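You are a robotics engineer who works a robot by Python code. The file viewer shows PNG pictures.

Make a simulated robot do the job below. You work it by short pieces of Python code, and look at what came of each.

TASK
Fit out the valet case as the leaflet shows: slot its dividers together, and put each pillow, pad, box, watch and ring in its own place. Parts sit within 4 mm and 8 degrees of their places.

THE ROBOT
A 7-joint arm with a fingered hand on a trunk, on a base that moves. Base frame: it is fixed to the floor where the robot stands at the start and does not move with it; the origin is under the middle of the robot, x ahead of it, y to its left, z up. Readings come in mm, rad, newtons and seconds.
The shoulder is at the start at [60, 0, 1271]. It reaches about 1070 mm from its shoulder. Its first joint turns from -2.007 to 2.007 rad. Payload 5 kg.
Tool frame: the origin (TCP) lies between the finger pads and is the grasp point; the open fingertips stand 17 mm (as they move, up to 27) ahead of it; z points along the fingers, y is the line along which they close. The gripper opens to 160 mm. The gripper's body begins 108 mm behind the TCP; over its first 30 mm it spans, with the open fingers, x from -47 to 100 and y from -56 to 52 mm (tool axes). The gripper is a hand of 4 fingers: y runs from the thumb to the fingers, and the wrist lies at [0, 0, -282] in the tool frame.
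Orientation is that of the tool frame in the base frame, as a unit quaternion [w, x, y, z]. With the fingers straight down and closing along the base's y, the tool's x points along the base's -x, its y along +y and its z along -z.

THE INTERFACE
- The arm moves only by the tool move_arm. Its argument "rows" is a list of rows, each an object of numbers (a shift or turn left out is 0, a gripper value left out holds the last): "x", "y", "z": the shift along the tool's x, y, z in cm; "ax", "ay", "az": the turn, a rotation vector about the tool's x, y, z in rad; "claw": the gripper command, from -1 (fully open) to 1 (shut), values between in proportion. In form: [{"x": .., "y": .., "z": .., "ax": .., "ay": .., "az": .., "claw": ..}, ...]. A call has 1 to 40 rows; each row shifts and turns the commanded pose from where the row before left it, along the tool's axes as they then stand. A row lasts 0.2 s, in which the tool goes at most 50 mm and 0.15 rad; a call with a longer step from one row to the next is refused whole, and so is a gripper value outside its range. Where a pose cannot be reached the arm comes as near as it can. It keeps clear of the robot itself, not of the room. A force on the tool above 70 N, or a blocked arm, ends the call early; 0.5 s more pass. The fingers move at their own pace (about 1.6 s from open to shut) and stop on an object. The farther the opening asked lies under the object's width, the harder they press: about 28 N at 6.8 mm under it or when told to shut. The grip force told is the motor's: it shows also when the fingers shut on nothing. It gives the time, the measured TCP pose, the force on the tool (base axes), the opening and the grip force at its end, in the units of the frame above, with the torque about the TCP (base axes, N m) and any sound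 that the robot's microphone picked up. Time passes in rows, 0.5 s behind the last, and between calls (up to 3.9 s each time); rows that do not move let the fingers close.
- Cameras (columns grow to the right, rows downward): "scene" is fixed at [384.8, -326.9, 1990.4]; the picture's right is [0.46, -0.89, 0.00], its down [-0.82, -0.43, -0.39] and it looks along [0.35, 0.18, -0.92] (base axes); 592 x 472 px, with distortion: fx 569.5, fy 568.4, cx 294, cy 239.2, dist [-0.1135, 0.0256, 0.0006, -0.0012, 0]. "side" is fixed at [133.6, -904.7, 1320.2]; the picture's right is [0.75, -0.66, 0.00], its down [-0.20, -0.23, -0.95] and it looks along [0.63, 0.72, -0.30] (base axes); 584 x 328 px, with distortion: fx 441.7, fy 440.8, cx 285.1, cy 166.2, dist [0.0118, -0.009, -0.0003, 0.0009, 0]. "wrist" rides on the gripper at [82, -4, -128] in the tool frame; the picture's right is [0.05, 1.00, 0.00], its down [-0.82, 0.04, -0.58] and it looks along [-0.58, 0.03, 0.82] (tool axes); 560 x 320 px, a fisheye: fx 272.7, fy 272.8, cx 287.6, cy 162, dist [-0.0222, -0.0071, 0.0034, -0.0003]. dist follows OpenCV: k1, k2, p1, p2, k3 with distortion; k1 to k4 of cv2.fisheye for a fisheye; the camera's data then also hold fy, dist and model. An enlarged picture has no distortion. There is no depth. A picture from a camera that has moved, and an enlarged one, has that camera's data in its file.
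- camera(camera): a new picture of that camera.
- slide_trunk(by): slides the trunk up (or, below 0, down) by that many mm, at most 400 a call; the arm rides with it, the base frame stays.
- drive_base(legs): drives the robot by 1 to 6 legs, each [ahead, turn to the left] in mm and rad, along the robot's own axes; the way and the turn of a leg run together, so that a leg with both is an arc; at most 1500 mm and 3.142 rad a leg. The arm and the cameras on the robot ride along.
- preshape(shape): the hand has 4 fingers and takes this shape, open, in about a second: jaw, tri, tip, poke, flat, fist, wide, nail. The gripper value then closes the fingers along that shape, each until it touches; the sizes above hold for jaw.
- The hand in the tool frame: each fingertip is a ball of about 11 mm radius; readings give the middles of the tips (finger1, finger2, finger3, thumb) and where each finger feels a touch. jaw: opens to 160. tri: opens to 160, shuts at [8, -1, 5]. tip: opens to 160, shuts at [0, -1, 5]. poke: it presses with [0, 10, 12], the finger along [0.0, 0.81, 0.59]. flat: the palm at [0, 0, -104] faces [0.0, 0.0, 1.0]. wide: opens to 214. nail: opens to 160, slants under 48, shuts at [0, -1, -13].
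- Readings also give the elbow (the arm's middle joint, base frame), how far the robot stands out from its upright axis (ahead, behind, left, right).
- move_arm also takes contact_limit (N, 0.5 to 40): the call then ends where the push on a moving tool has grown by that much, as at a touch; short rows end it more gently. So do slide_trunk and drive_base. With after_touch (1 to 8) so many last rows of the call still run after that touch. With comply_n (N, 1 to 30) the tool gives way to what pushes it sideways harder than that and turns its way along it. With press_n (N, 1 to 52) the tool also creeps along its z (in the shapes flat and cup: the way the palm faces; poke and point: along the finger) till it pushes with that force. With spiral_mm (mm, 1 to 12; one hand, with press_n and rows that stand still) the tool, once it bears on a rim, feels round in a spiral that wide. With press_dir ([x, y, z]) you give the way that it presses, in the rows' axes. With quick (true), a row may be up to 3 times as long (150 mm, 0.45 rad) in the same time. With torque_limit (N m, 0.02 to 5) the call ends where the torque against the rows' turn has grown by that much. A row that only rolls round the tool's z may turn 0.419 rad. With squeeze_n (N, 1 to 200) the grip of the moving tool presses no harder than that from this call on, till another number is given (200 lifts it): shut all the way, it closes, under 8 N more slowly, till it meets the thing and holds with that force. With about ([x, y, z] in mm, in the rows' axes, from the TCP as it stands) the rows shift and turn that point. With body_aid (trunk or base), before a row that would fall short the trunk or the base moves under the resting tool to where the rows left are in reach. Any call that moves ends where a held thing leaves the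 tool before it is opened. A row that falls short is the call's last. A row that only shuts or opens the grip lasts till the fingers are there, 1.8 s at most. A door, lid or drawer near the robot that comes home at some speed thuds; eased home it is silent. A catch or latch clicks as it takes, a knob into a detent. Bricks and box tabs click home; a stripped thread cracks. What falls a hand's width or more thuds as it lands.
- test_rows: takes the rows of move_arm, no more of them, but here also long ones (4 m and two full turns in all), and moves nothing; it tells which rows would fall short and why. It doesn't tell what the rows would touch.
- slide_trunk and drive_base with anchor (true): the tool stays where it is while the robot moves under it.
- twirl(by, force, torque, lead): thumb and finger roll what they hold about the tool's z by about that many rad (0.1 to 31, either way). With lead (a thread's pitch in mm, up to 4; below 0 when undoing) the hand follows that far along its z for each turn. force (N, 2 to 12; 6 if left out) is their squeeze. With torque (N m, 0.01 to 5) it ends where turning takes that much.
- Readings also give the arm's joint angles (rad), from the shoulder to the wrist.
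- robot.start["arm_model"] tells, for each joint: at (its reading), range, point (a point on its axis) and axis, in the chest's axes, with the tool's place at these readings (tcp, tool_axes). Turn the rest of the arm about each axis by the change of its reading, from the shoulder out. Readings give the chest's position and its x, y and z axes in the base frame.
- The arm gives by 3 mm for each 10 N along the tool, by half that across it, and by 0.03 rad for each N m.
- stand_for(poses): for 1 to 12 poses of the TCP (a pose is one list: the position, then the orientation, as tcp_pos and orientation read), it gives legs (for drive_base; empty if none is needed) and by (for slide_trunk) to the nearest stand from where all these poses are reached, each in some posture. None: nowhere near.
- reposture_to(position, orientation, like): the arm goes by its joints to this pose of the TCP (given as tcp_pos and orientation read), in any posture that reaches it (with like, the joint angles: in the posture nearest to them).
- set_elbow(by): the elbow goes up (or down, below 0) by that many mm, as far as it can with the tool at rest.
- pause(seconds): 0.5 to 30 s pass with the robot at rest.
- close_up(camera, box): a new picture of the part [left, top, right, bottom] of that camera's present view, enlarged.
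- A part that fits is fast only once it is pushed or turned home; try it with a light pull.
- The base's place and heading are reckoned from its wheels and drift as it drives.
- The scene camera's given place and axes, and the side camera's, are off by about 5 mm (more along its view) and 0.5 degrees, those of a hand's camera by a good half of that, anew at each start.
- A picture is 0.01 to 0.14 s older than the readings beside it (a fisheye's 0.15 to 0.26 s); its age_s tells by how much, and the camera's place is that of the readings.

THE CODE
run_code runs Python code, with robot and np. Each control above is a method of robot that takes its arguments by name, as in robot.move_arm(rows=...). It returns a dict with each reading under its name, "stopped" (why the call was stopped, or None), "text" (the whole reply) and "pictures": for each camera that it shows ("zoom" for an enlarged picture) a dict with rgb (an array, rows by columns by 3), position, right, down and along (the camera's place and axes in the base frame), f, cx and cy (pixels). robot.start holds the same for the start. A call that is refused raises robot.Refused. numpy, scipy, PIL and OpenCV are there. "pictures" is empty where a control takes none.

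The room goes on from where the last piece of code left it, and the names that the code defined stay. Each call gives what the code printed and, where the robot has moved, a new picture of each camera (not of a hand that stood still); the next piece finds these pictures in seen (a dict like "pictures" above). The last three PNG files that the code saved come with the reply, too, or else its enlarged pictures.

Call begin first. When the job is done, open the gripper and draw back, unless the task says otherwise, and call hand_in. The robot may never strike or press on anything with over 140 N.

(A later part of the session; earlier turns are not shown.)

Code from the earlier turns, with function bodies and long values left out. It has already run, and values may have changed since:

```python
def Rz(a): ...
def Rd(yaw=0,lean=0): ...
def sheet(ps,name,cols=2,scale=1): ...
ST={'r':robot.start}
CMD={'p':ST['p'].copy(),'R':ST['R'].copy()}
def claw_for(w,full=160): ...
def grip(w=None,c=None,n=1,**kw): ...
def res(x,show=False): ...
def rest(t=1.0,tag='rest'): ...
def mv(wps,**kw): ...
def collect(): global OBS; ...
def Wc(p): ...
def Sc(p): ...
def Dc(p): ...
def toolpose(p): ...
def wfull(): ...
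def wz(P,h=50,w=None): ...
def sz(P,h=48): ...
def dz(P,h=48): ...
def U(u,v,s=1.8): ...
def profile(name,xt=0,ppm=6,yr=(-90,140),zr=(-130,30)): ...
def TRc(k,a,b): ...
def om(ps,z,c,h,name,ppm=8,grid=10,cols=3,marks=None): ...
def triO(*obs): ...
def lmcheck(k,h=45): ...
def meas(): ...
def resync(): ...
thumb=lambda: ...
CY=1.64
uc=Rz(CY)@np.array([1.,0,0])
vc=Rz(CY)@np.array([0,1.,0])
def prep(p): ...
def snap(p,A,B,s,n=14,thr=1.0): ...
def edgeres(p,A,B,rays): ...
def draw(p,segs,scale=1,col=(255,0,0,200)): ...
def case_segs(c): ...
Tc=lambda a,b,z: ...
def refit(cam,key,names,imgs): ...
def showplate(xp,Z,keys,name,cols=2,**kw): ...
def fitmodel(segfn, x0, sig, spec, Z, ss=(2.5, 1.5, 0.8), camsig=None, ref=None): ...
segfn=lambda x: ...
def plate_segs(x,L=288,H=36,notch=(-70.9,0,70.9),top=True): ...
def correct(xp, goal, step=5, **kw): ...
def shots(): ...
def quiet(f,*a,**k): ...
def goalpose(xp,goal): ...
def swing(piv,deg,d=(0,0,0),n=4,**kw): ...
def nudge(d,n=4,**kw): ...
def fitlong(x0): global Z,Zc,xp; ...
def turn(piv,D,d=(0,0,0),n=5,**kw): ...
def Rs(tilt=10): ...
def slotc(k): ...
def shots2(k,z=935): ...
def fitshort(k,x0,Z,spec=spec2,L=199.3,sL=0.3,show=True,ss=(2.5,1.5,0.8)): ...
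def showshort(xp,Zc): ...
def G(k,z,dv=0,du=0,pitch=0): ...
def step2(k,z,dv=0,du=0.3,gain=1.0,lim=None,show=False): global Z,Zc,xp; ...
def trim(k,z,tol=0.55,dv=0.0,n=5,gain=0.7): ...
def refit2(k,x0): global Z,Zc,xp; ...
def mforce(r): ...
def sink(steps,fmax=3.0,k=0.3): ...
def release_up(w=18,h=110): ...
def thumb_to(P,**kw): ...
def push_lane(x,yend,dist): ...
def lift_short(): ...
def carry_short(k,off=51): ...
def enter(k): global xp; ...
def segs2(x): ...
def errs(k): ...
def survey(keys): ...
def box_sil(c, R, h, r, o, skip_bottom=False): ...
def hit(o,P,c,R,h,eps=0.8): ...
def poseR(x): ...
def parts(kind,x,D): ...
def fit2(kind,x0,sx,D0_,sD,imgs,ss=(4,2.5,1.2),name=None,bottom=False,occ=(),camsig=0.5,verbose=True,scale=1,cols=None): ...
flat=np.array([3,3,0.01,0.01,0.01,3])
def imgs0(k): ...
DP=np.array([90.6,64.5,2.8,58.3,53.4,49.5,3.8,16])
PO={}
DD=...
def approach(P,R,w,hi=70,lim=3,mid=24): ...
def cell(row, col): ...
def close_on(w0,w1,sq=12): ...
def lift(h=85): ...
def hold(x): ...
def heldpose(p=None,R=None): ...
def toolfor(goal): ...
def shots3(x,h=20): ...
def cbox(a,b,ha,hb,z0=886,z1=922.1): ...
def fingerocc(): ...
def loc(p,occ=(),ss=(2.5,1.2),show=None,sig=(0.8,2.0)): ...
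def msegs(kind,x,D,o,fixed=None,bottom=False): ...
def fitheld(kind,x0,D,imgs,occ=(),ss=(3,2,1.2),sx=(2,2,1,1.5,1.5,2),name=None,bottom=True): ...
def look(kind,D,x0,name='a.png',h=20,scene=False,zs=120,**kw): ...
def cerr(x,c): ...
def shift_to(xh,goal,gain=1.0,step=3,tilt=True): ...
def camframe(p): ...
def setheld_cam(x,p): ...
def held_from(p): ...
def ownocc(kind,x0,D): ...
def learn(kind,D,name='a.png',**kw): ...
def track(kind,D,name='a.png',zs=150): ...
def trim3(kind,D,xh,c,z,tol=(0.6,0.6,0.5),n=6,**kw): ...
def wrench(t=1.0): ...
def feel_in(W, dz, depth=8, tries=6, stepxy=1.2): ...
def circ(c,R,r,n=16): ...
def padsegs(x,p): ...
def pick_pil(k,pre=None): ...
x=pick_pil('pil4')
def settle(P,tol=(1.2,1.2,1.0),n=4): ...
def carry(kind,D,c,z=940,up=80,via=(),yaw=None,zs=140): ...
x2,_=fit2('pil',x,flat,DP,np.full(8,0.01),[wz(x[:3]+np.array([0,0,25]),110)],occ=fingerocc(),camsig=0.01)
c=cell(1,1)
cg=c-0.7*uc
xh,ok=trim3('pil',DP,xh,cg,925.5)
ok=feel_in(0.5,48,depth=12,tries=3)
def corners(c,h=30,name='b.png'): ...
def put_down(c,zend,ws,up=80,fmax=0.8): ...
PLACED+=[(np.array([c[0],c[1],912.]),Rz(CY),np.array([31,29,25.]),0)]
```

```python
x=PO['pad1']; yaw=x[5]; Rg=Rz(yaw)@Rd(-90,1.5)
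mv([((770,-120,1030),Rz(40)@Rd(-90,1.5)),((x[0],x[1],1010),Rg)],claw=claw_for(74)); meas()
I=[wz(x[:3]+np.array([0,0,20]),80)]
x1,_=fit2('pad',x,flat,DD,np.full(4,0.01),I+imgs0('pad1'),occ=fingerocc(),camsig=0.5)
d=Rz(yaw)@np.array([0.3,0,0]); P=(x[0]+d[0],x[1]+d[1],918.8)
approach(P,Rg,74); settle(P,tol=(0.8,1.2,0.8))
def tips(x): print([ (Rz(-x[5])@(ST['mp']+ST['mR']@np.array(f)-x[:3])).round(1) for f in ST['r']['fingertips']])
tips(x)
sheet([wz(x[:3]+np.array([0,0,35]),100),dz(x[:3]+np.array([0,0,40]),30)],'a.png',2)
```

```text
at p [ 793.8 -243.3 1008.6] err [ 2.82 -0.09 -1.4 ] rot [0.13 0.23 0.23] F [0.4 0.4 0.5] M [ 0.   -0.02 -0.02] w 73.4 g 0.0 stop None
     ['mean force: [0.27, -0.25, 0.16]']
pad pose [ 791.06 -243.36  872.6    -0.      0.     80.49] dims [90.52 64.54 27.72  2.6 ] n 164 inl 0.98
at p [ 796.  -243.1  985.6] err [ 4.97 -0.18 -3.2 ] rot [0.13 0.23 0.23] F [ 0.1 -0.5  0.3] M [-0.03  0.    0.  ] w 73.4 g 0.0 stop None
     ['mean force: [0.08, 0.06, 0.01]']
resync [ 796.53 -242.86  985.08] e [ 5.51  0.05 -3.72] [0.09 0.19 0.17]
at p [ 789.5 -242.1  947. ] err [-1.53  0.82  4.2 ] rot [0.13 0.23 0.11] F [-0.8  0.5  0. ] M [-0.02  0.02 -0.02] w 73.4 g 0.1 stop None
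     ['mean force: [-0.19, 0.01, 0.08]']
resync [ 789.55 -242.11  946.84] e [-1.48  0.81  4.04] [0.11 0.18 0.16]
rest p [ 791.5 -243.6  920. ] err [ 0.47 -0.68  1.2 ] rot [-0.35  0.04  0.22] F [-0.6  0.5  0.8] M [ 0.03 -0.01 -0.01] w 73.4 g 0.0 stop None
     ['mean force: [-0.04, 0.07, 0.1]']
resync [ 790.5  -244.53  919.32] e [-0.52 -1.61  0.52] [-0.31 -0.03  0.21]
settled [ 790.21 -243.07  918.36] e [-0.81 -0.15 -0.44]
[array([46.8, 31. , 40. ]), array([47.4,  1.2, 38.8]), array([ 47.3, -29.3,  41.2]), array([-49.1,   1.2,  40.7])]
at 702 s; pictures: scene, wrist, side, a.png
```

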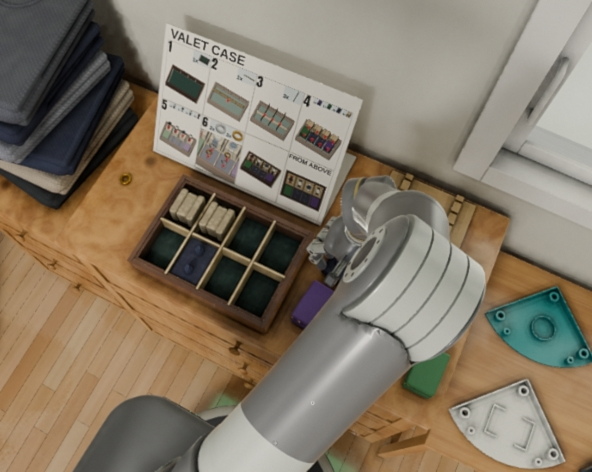

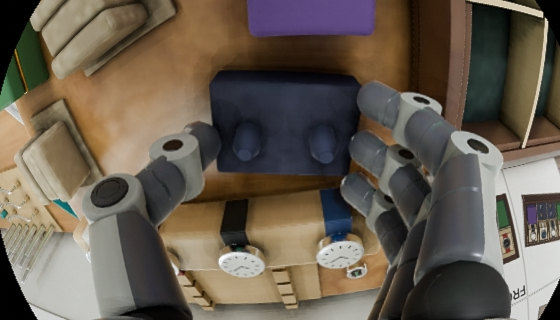

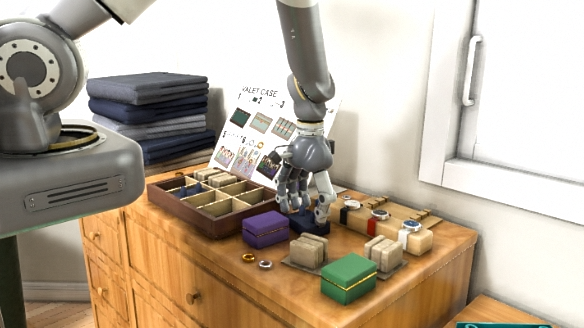

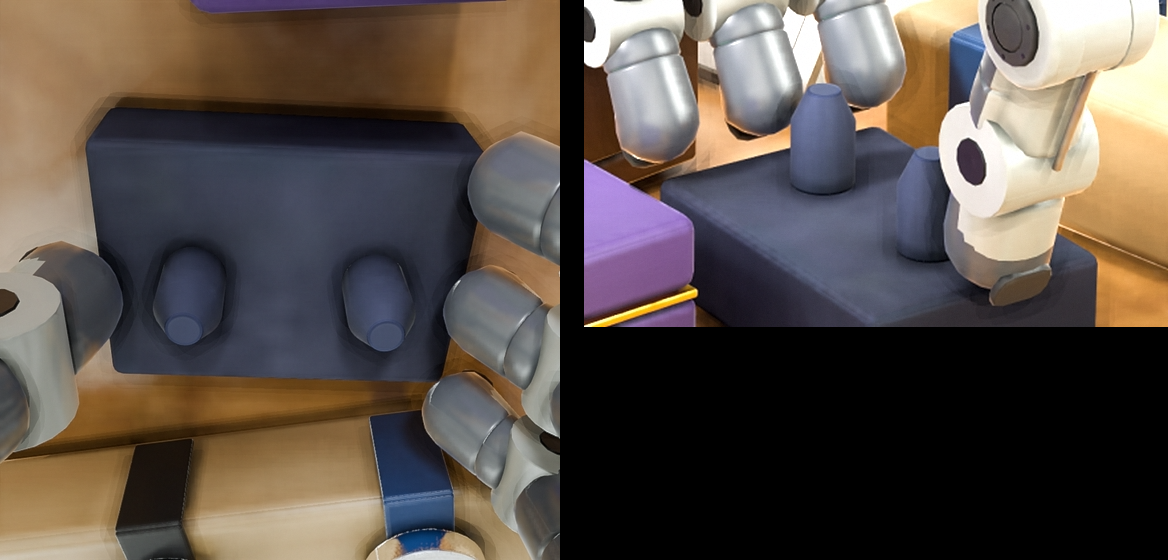

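```python
nudge((0.8,0,0.8),n=3); rest(0.6); meas(); tips(x)
close_on(66,51.5); meas(); tips(x)
x2,_=fit2('pad',x,flat,DD,np.full(4,0.01),[wz(x[:3]+np.array([0,0,25]),110)],occ=fingerocc(),camsig=0.01); hold(x2)
c=cell(-1,2); xh=carry('pad',DD,c,z=944,up=80); print(ST['r']['fingertips'])
I=ST['I']; sheet([draw(I[0],padsegs(xh,I[0])),draw(I[1],padsegs(xh,I[1]))],'a.png',2,1.5)
```

```text
nudge p [ 791.7 -243.5  920. ] err [-0.81  0.32 -0.1 ] rot [-0.04  0.07  0.02] F [-0.1 -1.3  0.6] M [ 0.02 -0.06 -0.02] w 73.4 g 0.1 stop None
     ["joints allow a turn about the tool's z of: [5.76, -2.094]"]
rest p [ 791.8 -243.6  920. ] err [-0.71  0.22 -0.1 ] rot [-0.04  0.07  0.02] F [-0.1 -0.3 -0.1] M [0.03 0.01 0.  ] w 73.4 g 0.1 stop None
     ['mean force: [0.15, -0.16, -0.34]']
[array([46.7, 29.4, 41.5]), array([47.2, -0.4, 40.2]), array([ 47.2, -31. ,  42.7]), array([-49.3,  -0.5,  42.2])]
grip p [ 791.8 -243.5  920. ] err [-0.71  0.32 -0.1 ] rot [-0.04  0.07  0.02] F [-0.1  1.2 -0.8] M [ 0.01  0.02 -0.01] w 65.9 g 0.0 stop None
     ['mean force: [-0.14, 0.14, -0.11]', "joints allow a turn about the tool's z of: [5.76, -2.094]"]
grip p [ 791.8 -243.4  919.9] err [-0.71  0.42 -0.2 ] rot [-0.04  0.07  0.02] F [-0.8 -0.2 -0.2] M [ 0.05 -0.01  0.01] w 52.7 g 5.4 stop None
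     ['mean force: [0.02, -0.18, 0.25]', 'touch: [-, [0.4, 31.3, 5.8], -, [0.5, -28.0, 4.3]]', "joints allow a turn about the tool's z of: [5.76, -2.094]"]
[[30.3, 32.6, 6.4], [0.2, 39.6, 6.2], [-30.7, 34.5, 6.0], [-0.8, -39.0, 3.6]]
[array([32.6, 29.5, 41.4]), array([39.7, -0.5, 41.8]), array([ 34.7, -31.5,  42. ]), array([-38.9,  -1.9,  42.7])]
pad pose [ 792.42 -241.79  872.6    -0.      0.     80.22] dims [90.52 64.54 27.72  2.6 ] n 18 inl 1.0
at p [655.8 -30.7 990.7] err [ 0.52  3.48 -0.46] rot [ 0.26 -0.22 -0.1 ] F [ 0.1 -0.6 -0.4] M [ 0.01 -0.02  0.02] w 52.8 g 4.6 stop None
     ['mean force: [-0.17, 0.05, -0.57]', 'touch: [-, [-0.5, 31.0, 5.9], -, [-0.3, -27.7, 4.3]]']
resync [655.83 -30.74 990.46] e [ 0.56  3.44 -0.7 ] [ 0.25 -0.18 -0.14]
loc [-0.37 -0.57  2.26  6.92  2.11  2.29] n 56 inl 1.0
loc [ 2.48 -0.18  0.48  0.25  1.53  0.22] n 98 inl 1.0
pad held [656.36 -30.34 943.57   0.47   0.41   1.66] n [38, 50] inl 0.92
err [-0.46  4.1   0.02]
[[30.0, 33.6, 6.8], [0.6, 39.8, 6.7], [-30.7, 34.5, 6.0], [-0.8, -39.0, 3.6]]
at 712 s; pictures: scene, wrist, side, a.png
```

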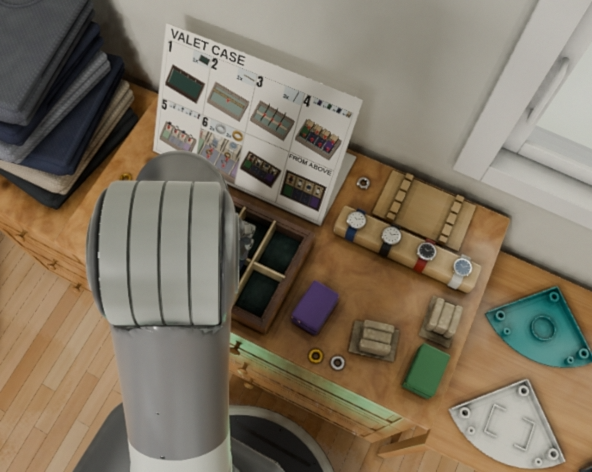

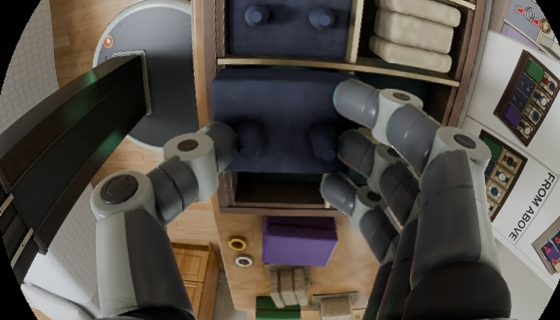

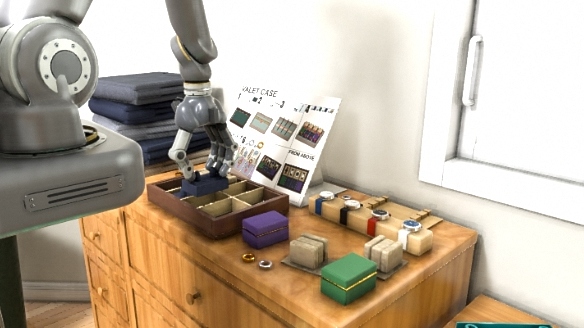

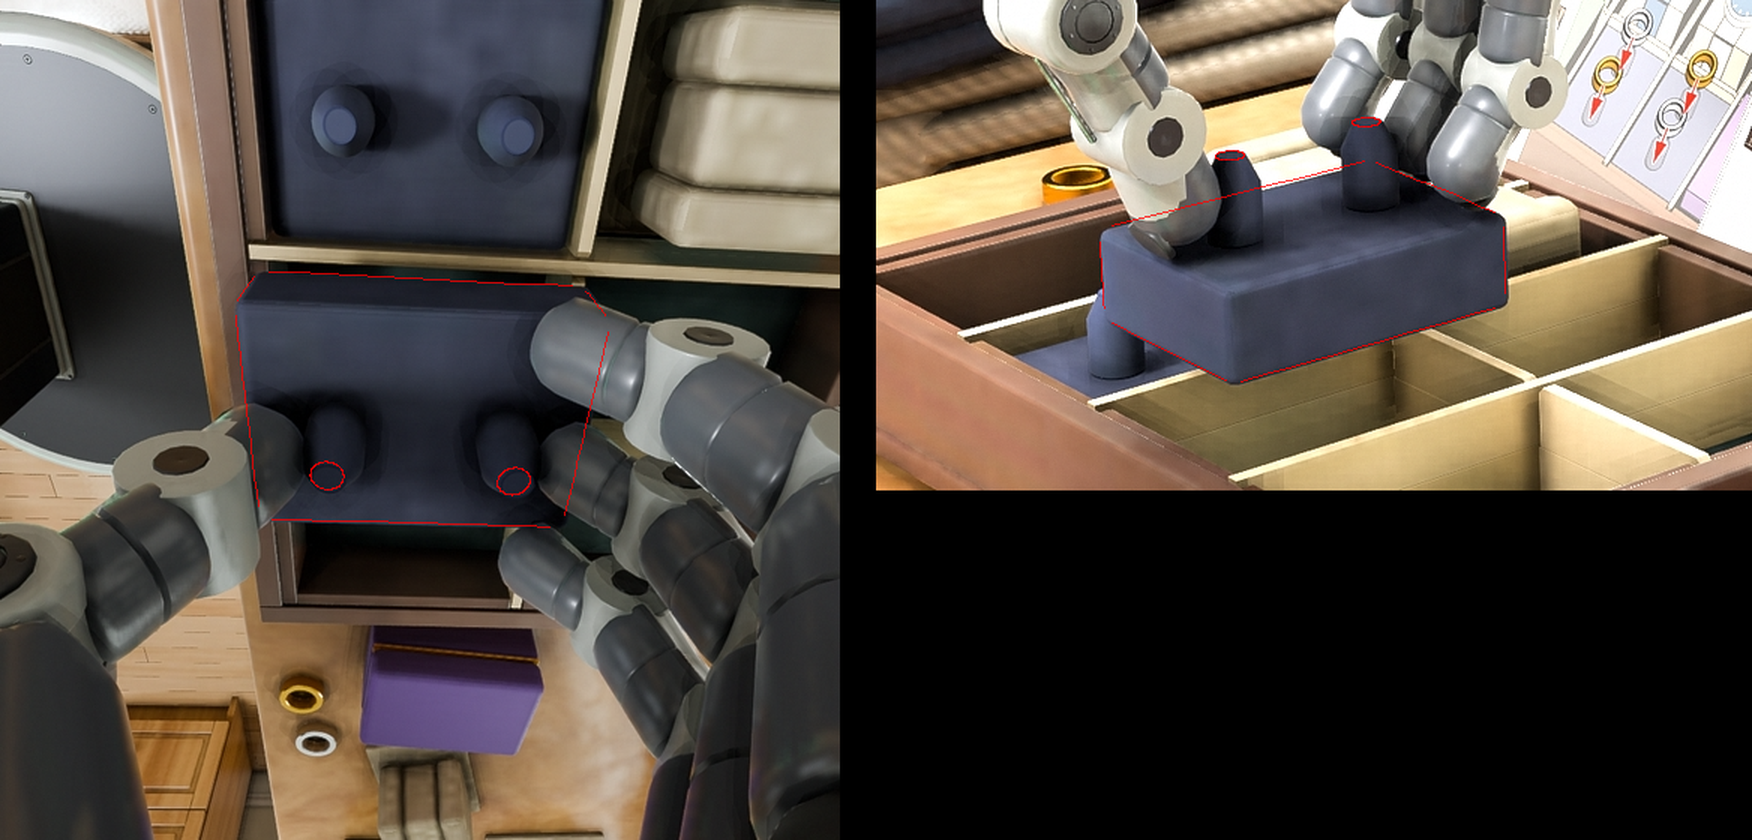

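```python
cg=c-0.3*uc
xh,ok=trim3('pad',DD,xh,cg,925.5); print(ok)
ok=feel_in(0.55,47,depth=12,tries=3); print(ok,ST['p'])
meas(); corners(c)
```

```text
err [-0.16  4.1   0.02] z 943.6 tilt [0.47 0.41]
  err [-0.35 -2.02  0.05] z 925.0 tilt [-0.02  0.08]
  err [-0.68 -0.94  0.02] z 924.7 tilt [-0.03  0.17]
  err [-0.57 -0.74  0.03] z 925.9 tilt [-0.02  0.16]
  err [ 0.44 -0.29  0.07] z 925.5 tilt [0.01 0.15]
True
in; F [-0.22  0.03 -0.55]
True [656.1 -33.9 960.3]
at 726 s; pictures: scene, wrist, side, a.png, b.png
```

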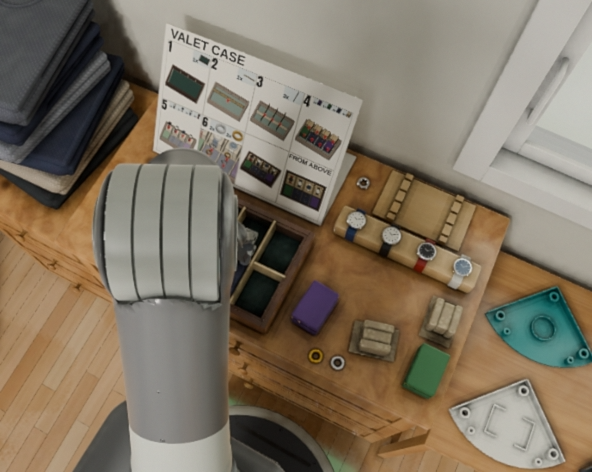

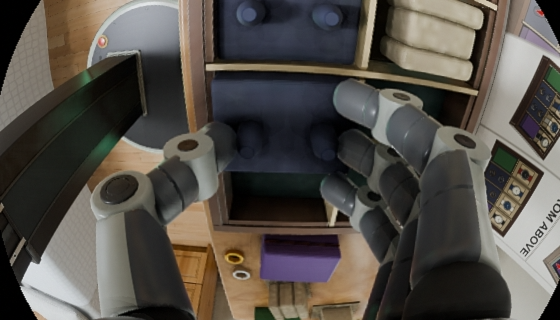

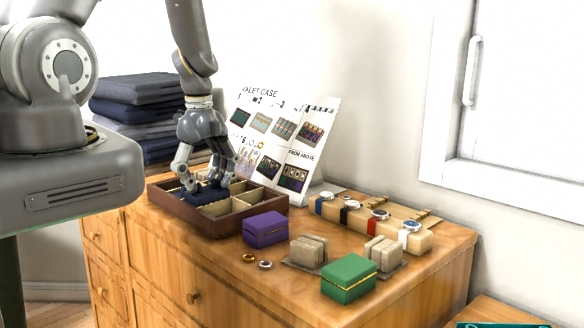

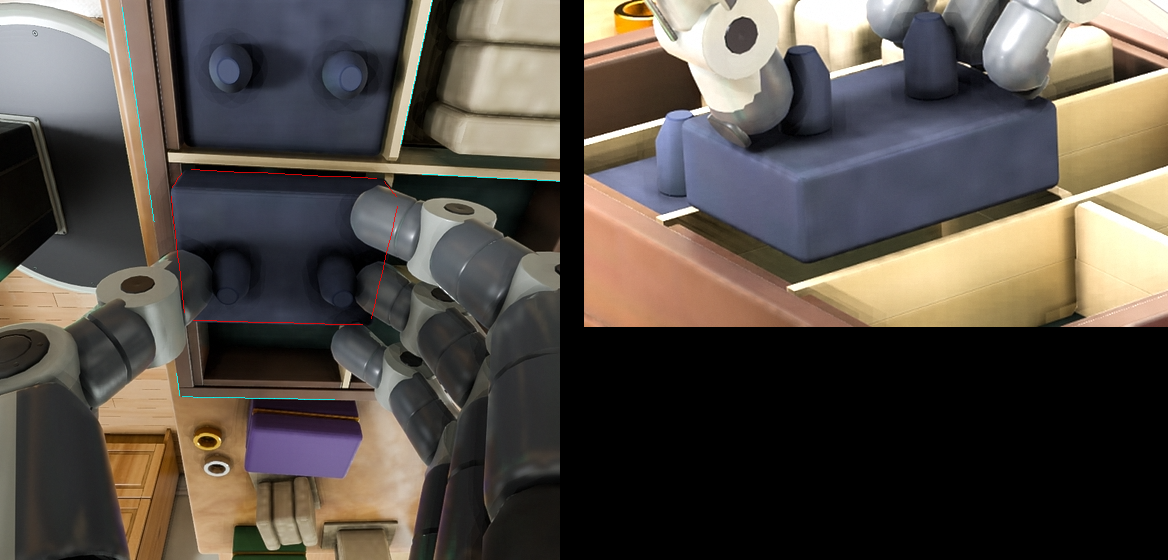

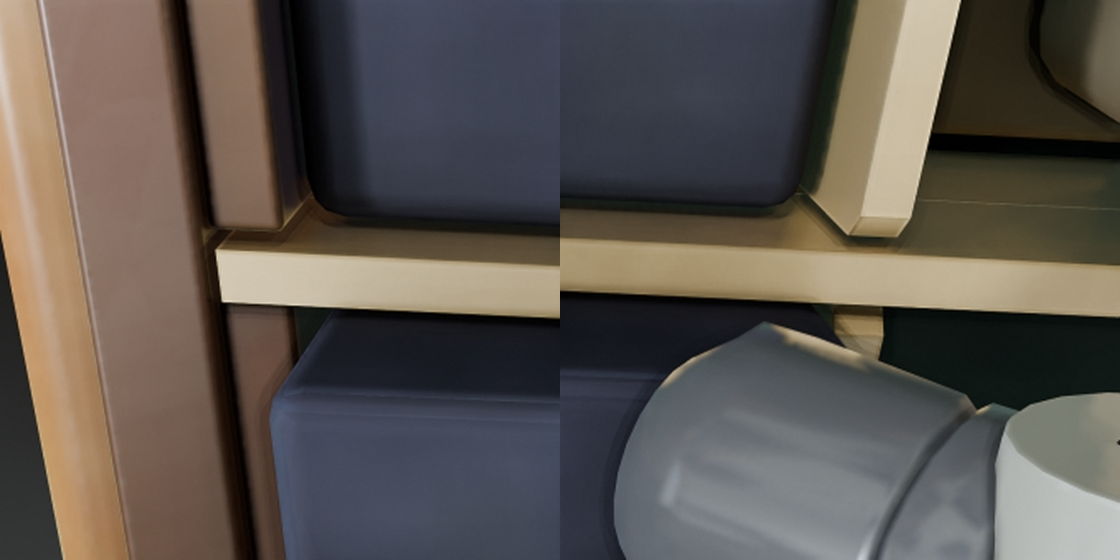

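```python
put_down(c,939.5,[58,63])
PLACED+= [(np.array([c[0],c[1],925.]),Rz(CY),np.array([31,9,13.]),0)]
x=PO['pil2']; Rg=Rz(x[5])@Rd(-90,1.5)
mv([((760,-300,1030),Rg),((x[0],x[1],1005),Rg)],claw=claw_for(68)); meas()
x1,_=fit2('pil',x,flat,DP,np.full(8,0.01),[wz(x[:3]+np.array([0,0,20]),80)]+imgs0('pil2'),occ=fingerocc(),camsig=0.5)
```

```text
low [655.8 -33.2 938.4] [-0.08  0.14 -0.55]
open 57.2 [ 0.01 -0.12 -0.03] None None
open 62.2 [-0.09  0.17 -0.22] None None
at p [ 656.3  -33.2 1016.8] err [-0.37 -0.99 -2.3 ] rot [-0.01 -0.12  0.03] F [ 1.  -0.3  0.2] M [ 0.   -0.01 -0.01] w 62.3 g 0.1 stop None
     ['mean force: [-0.22, -0.07, 0.12]']
at p [ 784.2 -454.1 1006.5] err [-3.38  1.86  1.5 ] rot [-0.22  0.03 -0.11] F [ 0.5 -0.2  0.2] M [ 0.02 -0.01  0.02] w 67.0 g 0.1 stop None
     ['mean force: [0.15, -0.05, 0.2]']
pil pose [ 787.73 -455.65  872.6    -0.     -0.      4.47] dims [90.6 64.5  2.8 58.3 53.4 49.5  3.8 16. ] n 262 inl 0.96
at 746 s; pictures: scene, wrist, side, a.png
```

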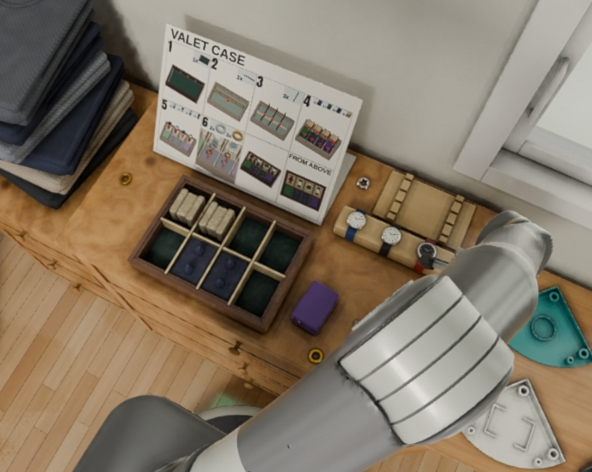

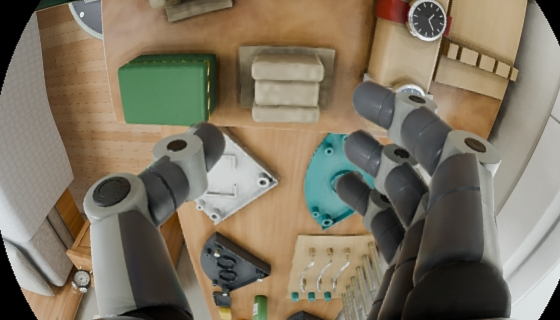

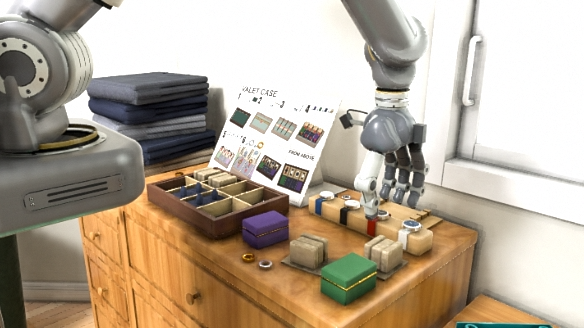

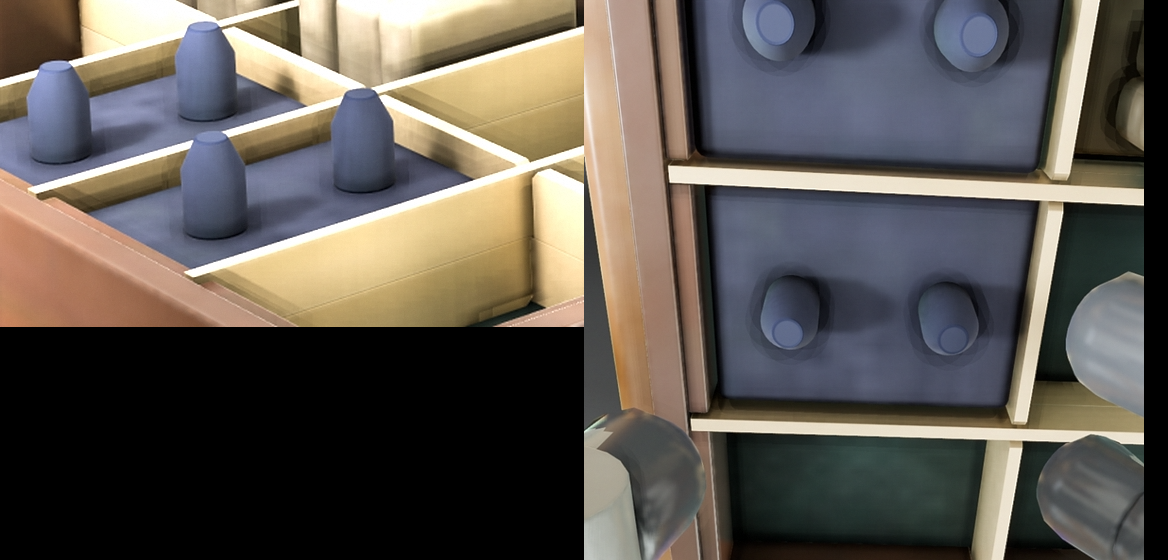

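```python
PO['pil2']=x=x1; d=Rz(x[5])@np.array([0.5,0,0]); P=(x[0]+d[0],x[1]+d[1],919.8)
approach(P,Rg,68,hi=60,mid=20); settle(P); tips(x)
sheet([wz(x[:3]+np.array([0,0,35]),140),dz(x[:3]+np.array([0,0,45]),50)],'a.png',2)
```

```text
at p [ 787.6 -456.6  980.9] err [-0.63 -0.99  1.1 ] rot [-0.22  0.03 -0.11] F [ 0.1  0.1 -0.3] M [-0.01 -0.03  0.  ] w 67.1 g 0.0 stop None
     ['mean force: [0.34, -0.05, 0.0]']
resync [ 787.14 -456.69  981.1 ] e [-1.09 -1.09  1.3 ] [-0.11  0.01 -0.08]
at p [ 790.  -457.9  939.4] err [ 1.77 -2.29 -0.4 ] rot [-0.22  0.03 -0.11] F [-0.1  1.   0.2] M [-0.01  0.02  0.03] w 67.1 g 0.1 stop None
     ['mean force: [-0.02, -0.01, 0.06]']
resync [ 790.49 -457.75  939.88] e [ 2.26 -2.14  0.08] [-0.17 -0.06 -0.11]
rest p [ 788.1 -454.8  919.8] err [-0.13  0.81  0.  ] rot [-0.22  0.03 -0.11] F [ 0.   0.7 -0.5] M [-0.04  0.    0.01] w 67.1 g 0.1 stop None
     ['mean force: [0.2, -0.11, 0.18]']
resync [ 787.97 -455.37  919.57] e [-0.26  0.23 -0.23] [-0.04 -0.   -0.08]
settled [ 787.97 -455.37  919.57] e [-0.26  0.23 -0.23]
[array([44.8, 30.2, 42.3]), array([44.3,  0.2, 40.9]), array([ 43.7, -29.7,  41.7]), array([-45.3,   0.8,  41.6])]
at 753 s; pictures: scene, wrist, side, a.png
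```

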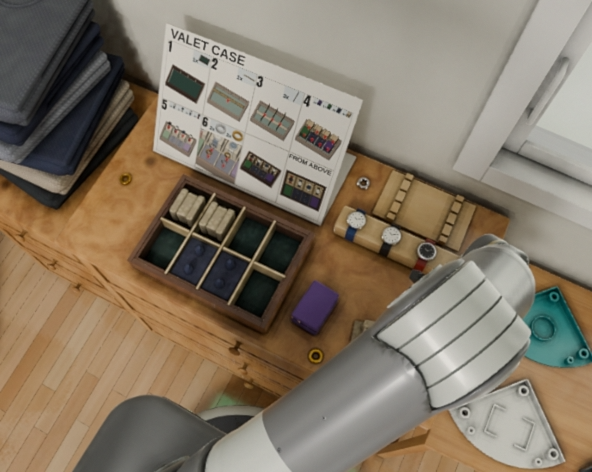

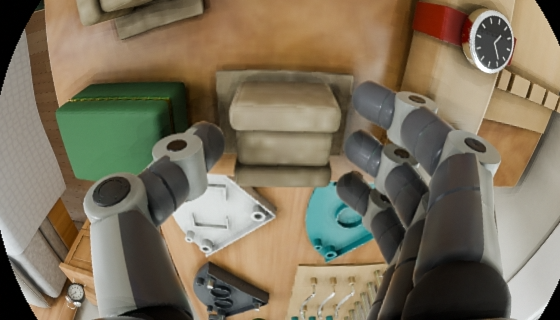

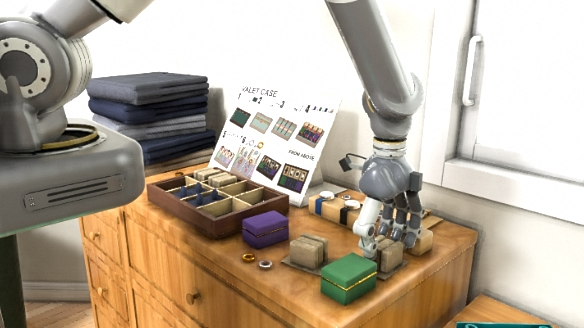

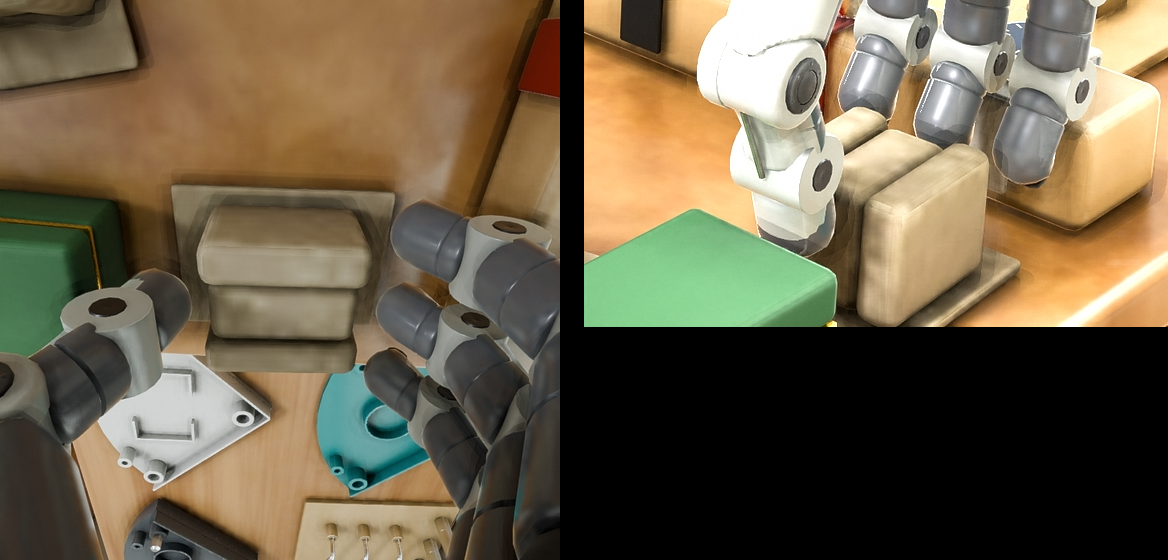

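```python
close_on(60,49); meas()
x2,_=fit2('pil',x,flat,DP,np.full(8,0.01),[wz(x[:3]+np.array([0,0,25]),110)],occ=fingerocc(),camsig=0.01); hold(x2)
c=cell(1,2); xh=carry('pil',DP,c,z=944,up=85)
```

```text
grip p [ 788.  -454.4  919.5] err [ 0.03  0.97 -0.07] rot [-0.18  0.03 -0.03] F [-0.1 -0.1 -0.3] M [-0.01  0.    0.01] w 59.4 g 0.0 stop None
     ['mean force: [-0.08, 0.04, 0.0]', "joints allow a turn about the tool's z of: [4.887, -2.967]"]
grip p [ 788.  -454.4  919.4] err [ 0.03  0.97 -0.17] rot [-0.18  0.03 -0.03] F [-0.6  0.6 -0.2] M [ 0.02 -0.01 -0.01] w 51.6 g 10.6 stop None
     ['mean force: [-0.11, 0.11, 0.04]', 'touch: [[25.4, 29.7, 6.1], [0.3, 27.3, 6.5], [-29.4, 29.2, 6.3], [0.2, -27.0, 3.8]]', "joints allow a turn about the tool's z of: [4.887, -2.967]"]
[[30.5, 35.9, 6.0], [-0.4, 34.7, 5.7], [-29.5, 36.8, 6.0], [0.4, -37.1, 4.6]]
pil pose [ 787.54 -455.39  872.6    -0.     -0.      3.49] dims [90.6 64.5  2.8 58.3 53.4 49.5  3.8 16. ] n 37 inl 1.0
at p [753.  -28.  991.4] err [-1.07  2.5   0.64] rot [-0.08  0.03  0.24] F [ 0.2  0.3 -0.6] M [0.01 0.02 0.03] w 51.6 g 10.6 stop None
     ['mean force: [-0.1, 0.32, -0.27]', 'touch: [[24.7, 29.9, 5.8], [0.1, 27.4, 4.9], [-29.5, 29.1, 5.3], [-0.9, -27.4, 3.1]]']
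resync [753.01 -28.26 991.29] e [-1.06  2.24  0.53] [-0.02 -0.02  0.15]
loc [-0.77  1.18 -0.39 -6.2   0.23  0.92] n 77 inl 1.0
loc [ 0.34 -1.21  0.29  0.04  0.08 -0.03] n 76 inl 1.0
pil held [751.83 -29.69 944.95  -0.32   0.54   1.46] n [50, 54] inl 1.0
err [-1.81  2.02 -0.18]
at 763 s; pictures: scene, wrist, side, a.png
```

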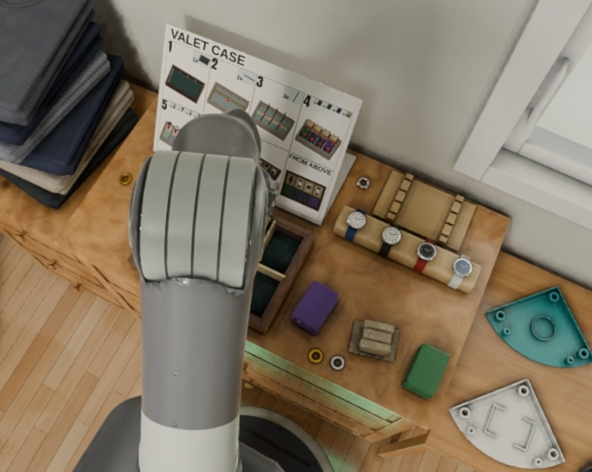

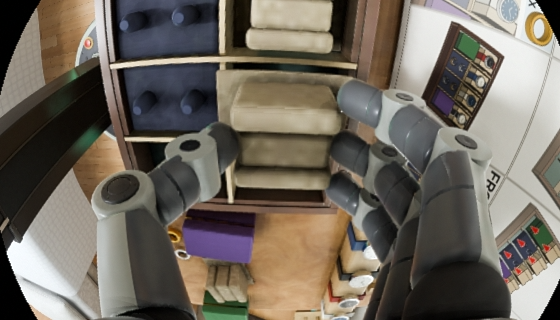

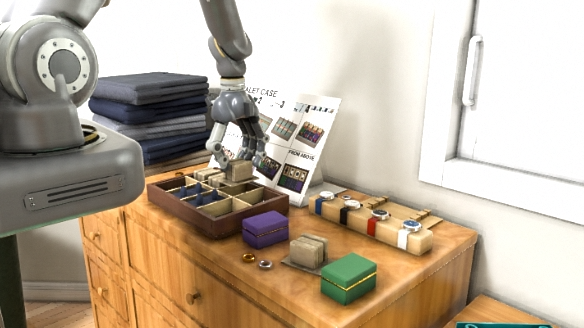

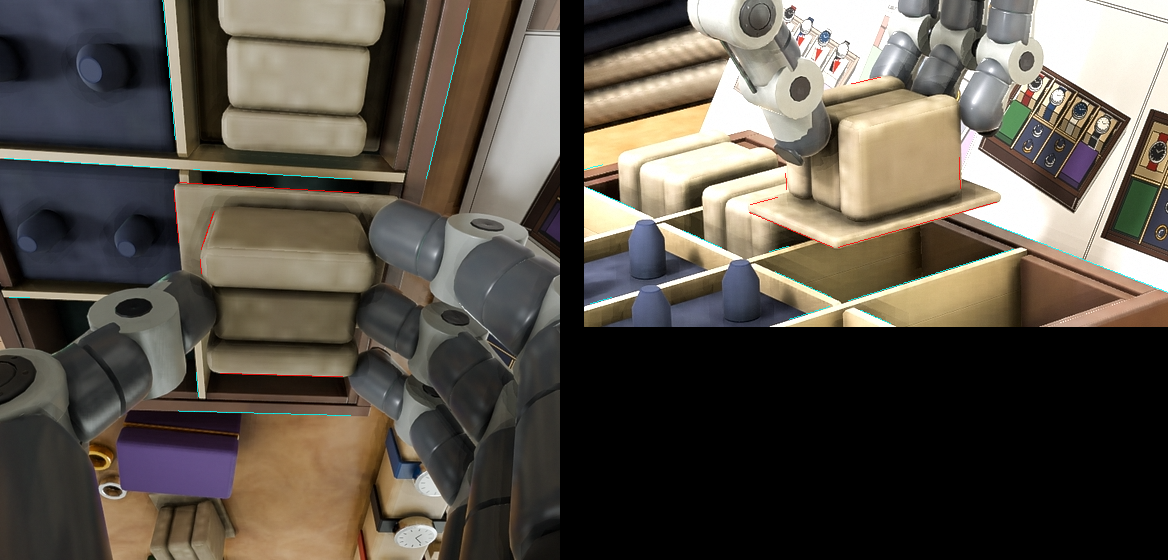

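```python
cg=c-0.7*uc
xh,ok=trim3('pil',DP,xh,cg,925.5); print(ok)
ok=feel_in(0.5,48,depth=12,tries=3); print(ok,ST['p'])
meas(); corners(c)
```

```text
err [-1.11  2.02 -0.18] z 945.0 tilt [-0.32  0.54]
  err [-1.04 -1.57 -0.1 ] z 925.0 tilt [-0.11  0.05]
  err [-0.4   0.05 -0.09] z 925.8 tilt [-0.08  0.1 ]
True
in; F [-0.1  -0.07 -0.31]
True [753.6 -31.2 961. ]
at 775 s; pictures: scene, wrist, side, a.png, b.png
```

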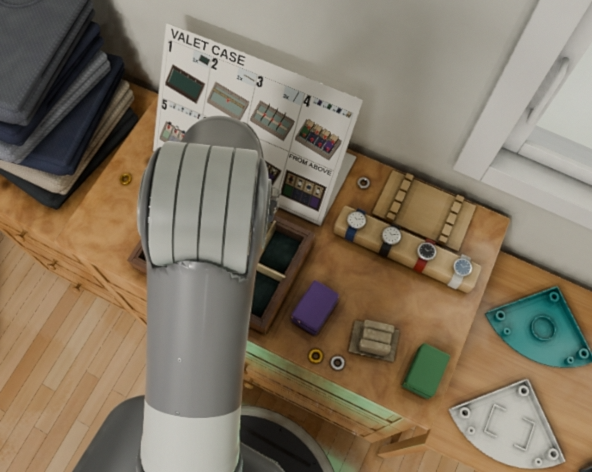

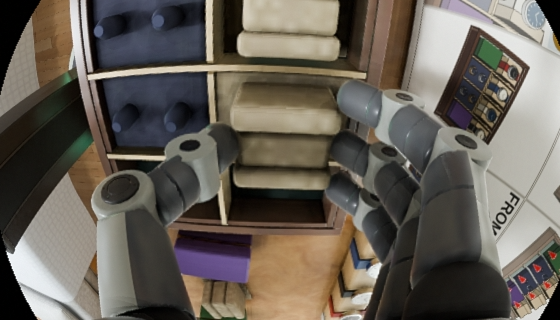

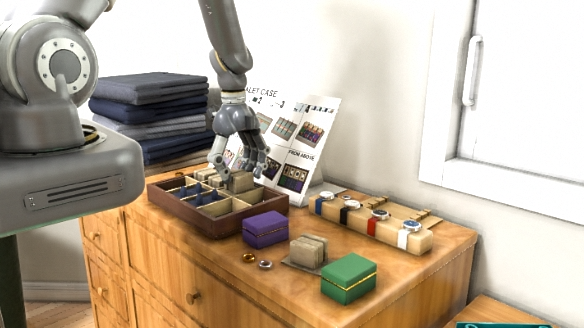

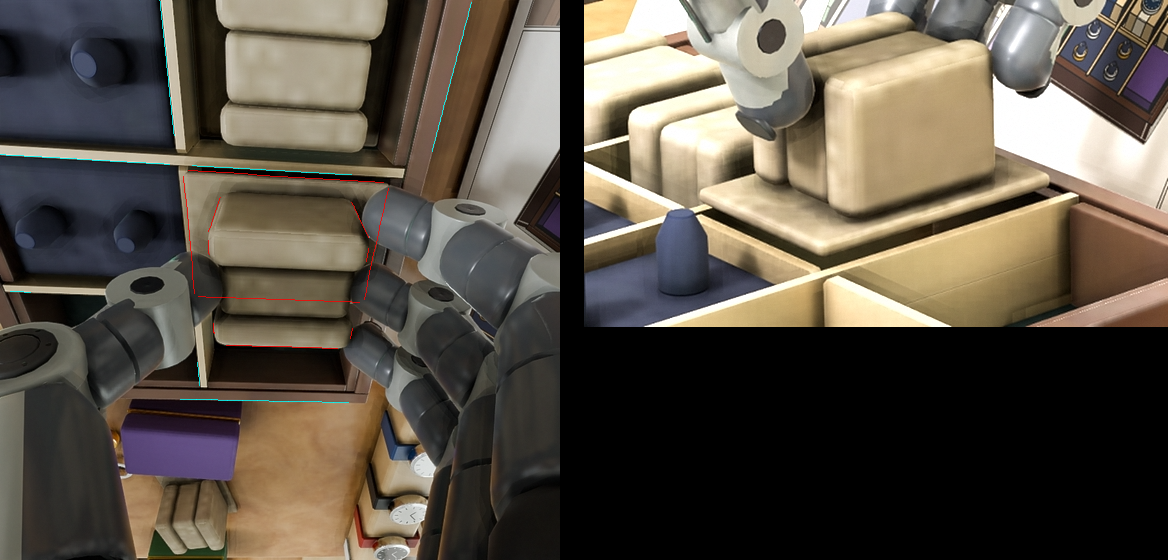

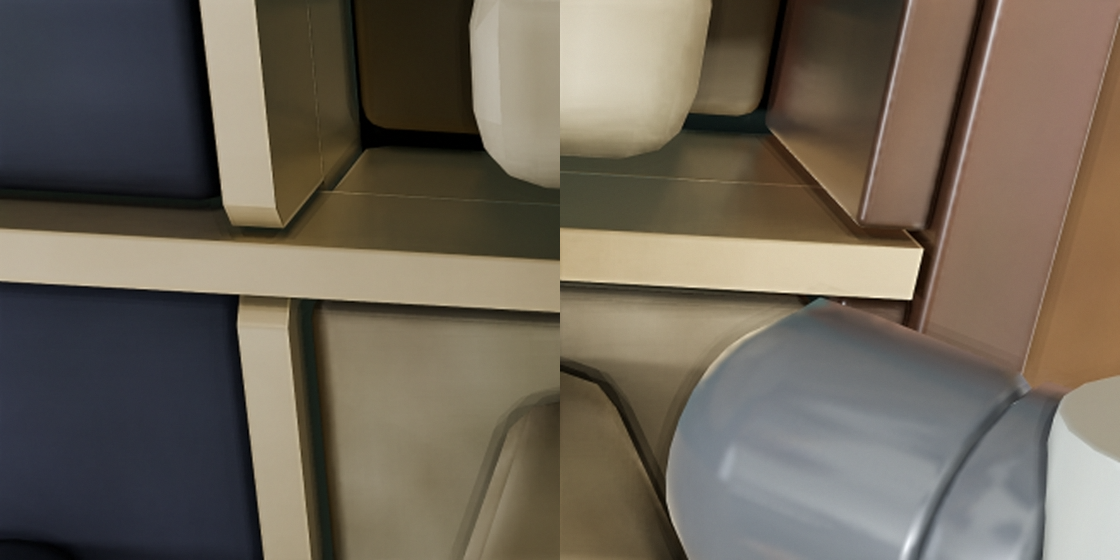

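```python
if put_down(c,939.5,[55,59]):
    PLACED+=[(np.array([c[0],c[1],912.]),Rz(CY),np.array([31,29,25.]),0)]
    x=PO['pil3']; Rg=Rz(x[5])@Rd(-90,1.5)
    mv([((720,-200,1030),Rz(50)@Rd(-90,1.5)),((x[0],x[1],1005),Rg)],claw=claw_for(70)); meas()
    x1,_=fit2('pil',x,flat,DP,np.full(8,0.01),[wz(x[:3]+np.array([0,0,20]),80)]+imgs0('pil3'),occ=fingerocc(),camsig=0.5)
    x=x1; d=Rz(x[5])@np.array([0.5,0,0]); P=(x[0]+d[0],x[1]+d[1],919.8)
    approach(P,Rg,70,hi=60,mid=20); settle(P); tips(x)
    sheet([wz(x[:3]+np.array([0,0,35]),140),dz(x[:3]+np.array([0,0,45]),50)],'b.png',2)
```

```text
low [754.2 -28.6 938. ] [ 0.09 -0.22 -0.18]
open 55.0 [ 0.12  0.01 -0.59] None None
open 58.6 [-0.02  0.11 -0.2 ] None None
at p [ 755.   -32.2 1016.7] err [ 0.67 -2.65 -0.12] rot [-0.06  0.11 -0.07] F [0.3 0.2 0.2] M [ 0.    0.01 -0.03] w 58.8 g 0.1 stop None
     ['mean force: [0.07, 0.03, 0.1]']
at p [ 688.3 -352.2 1005.5] err [0.   0.49 0.5 ] rot [ 0.12 -0.06 -0.06] F [-0.9 -0.6 -0.4] M [ 0.01 -0.02 -0.01] w 69.3 g 0.0 stop None
     ['mean force: [0.0, -0.25, 0.04]']
pil pose [ 687.98 -352.89  872.6     0.     -0.    104.45] dims [90.6 64.5  2.8 58.3 53.4 49.5  3.8 16. ] n 302 inl 0.98
at p [ 687.  -352.6  981.1] err [-0.85 -0.19  1.3 ] rot [ 0.12 -0.06 -0.06] F [ 0.6 -0.4  0.7] M [-0.03 -0.01  0.01] w 69.4 g 0.1 stop None
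     ['mean force: [0.04, 0.07, -0.31]']
resync [ 687.26 -353.43  980.98] e [-0.59 -1.03  1.18] [ 0.14 -0.01 -0.07]
at p [ 688.8 -350.6  939.2] err [ 0.95  1.81 -0.6 ] rot [ 0.12 -0.06 -0.06] F [-0.4  0.5  0.8] M [-0.02  0.   -0.02] w 69.4 g 0.1 stop None
     ['mean force: [-0.12, 0.05, -0.14]']
resync [ 688.28 -351.24  939.44] e [ 0.42  1.16 -0.36] [ 0.15  0.04 -0.05]
rest p [ 687.9 -352.8  919.1] err [ 0.05 -0.39 -0.7 ] rot [ 0.12 -0.06 -0.06] F [-1.6 -0.6 -0.2] M [-0.02 -0.02  0.  ] w 69.4 g 0.1 stop None
     ['mean force: [-0.16, -0.07, -0.15]']
resync [ 687.63 -352.58  919.01] e [-0.23 -0.18 -0.79] [ 0.25  0.01 -0.04]
settled [ 687.63 -352.58  919.01] e [-0.23 -0.18 -0.79]
[array([45.1, 29.7, 41.6]), array([45.9, -0. , 42.6]), array([ 45.8, -29.6,  41.1]), array([-46.8,   0.5,  41.5])]
at 802 s; pictures: scene, wrist, side, a.png, b.png
```

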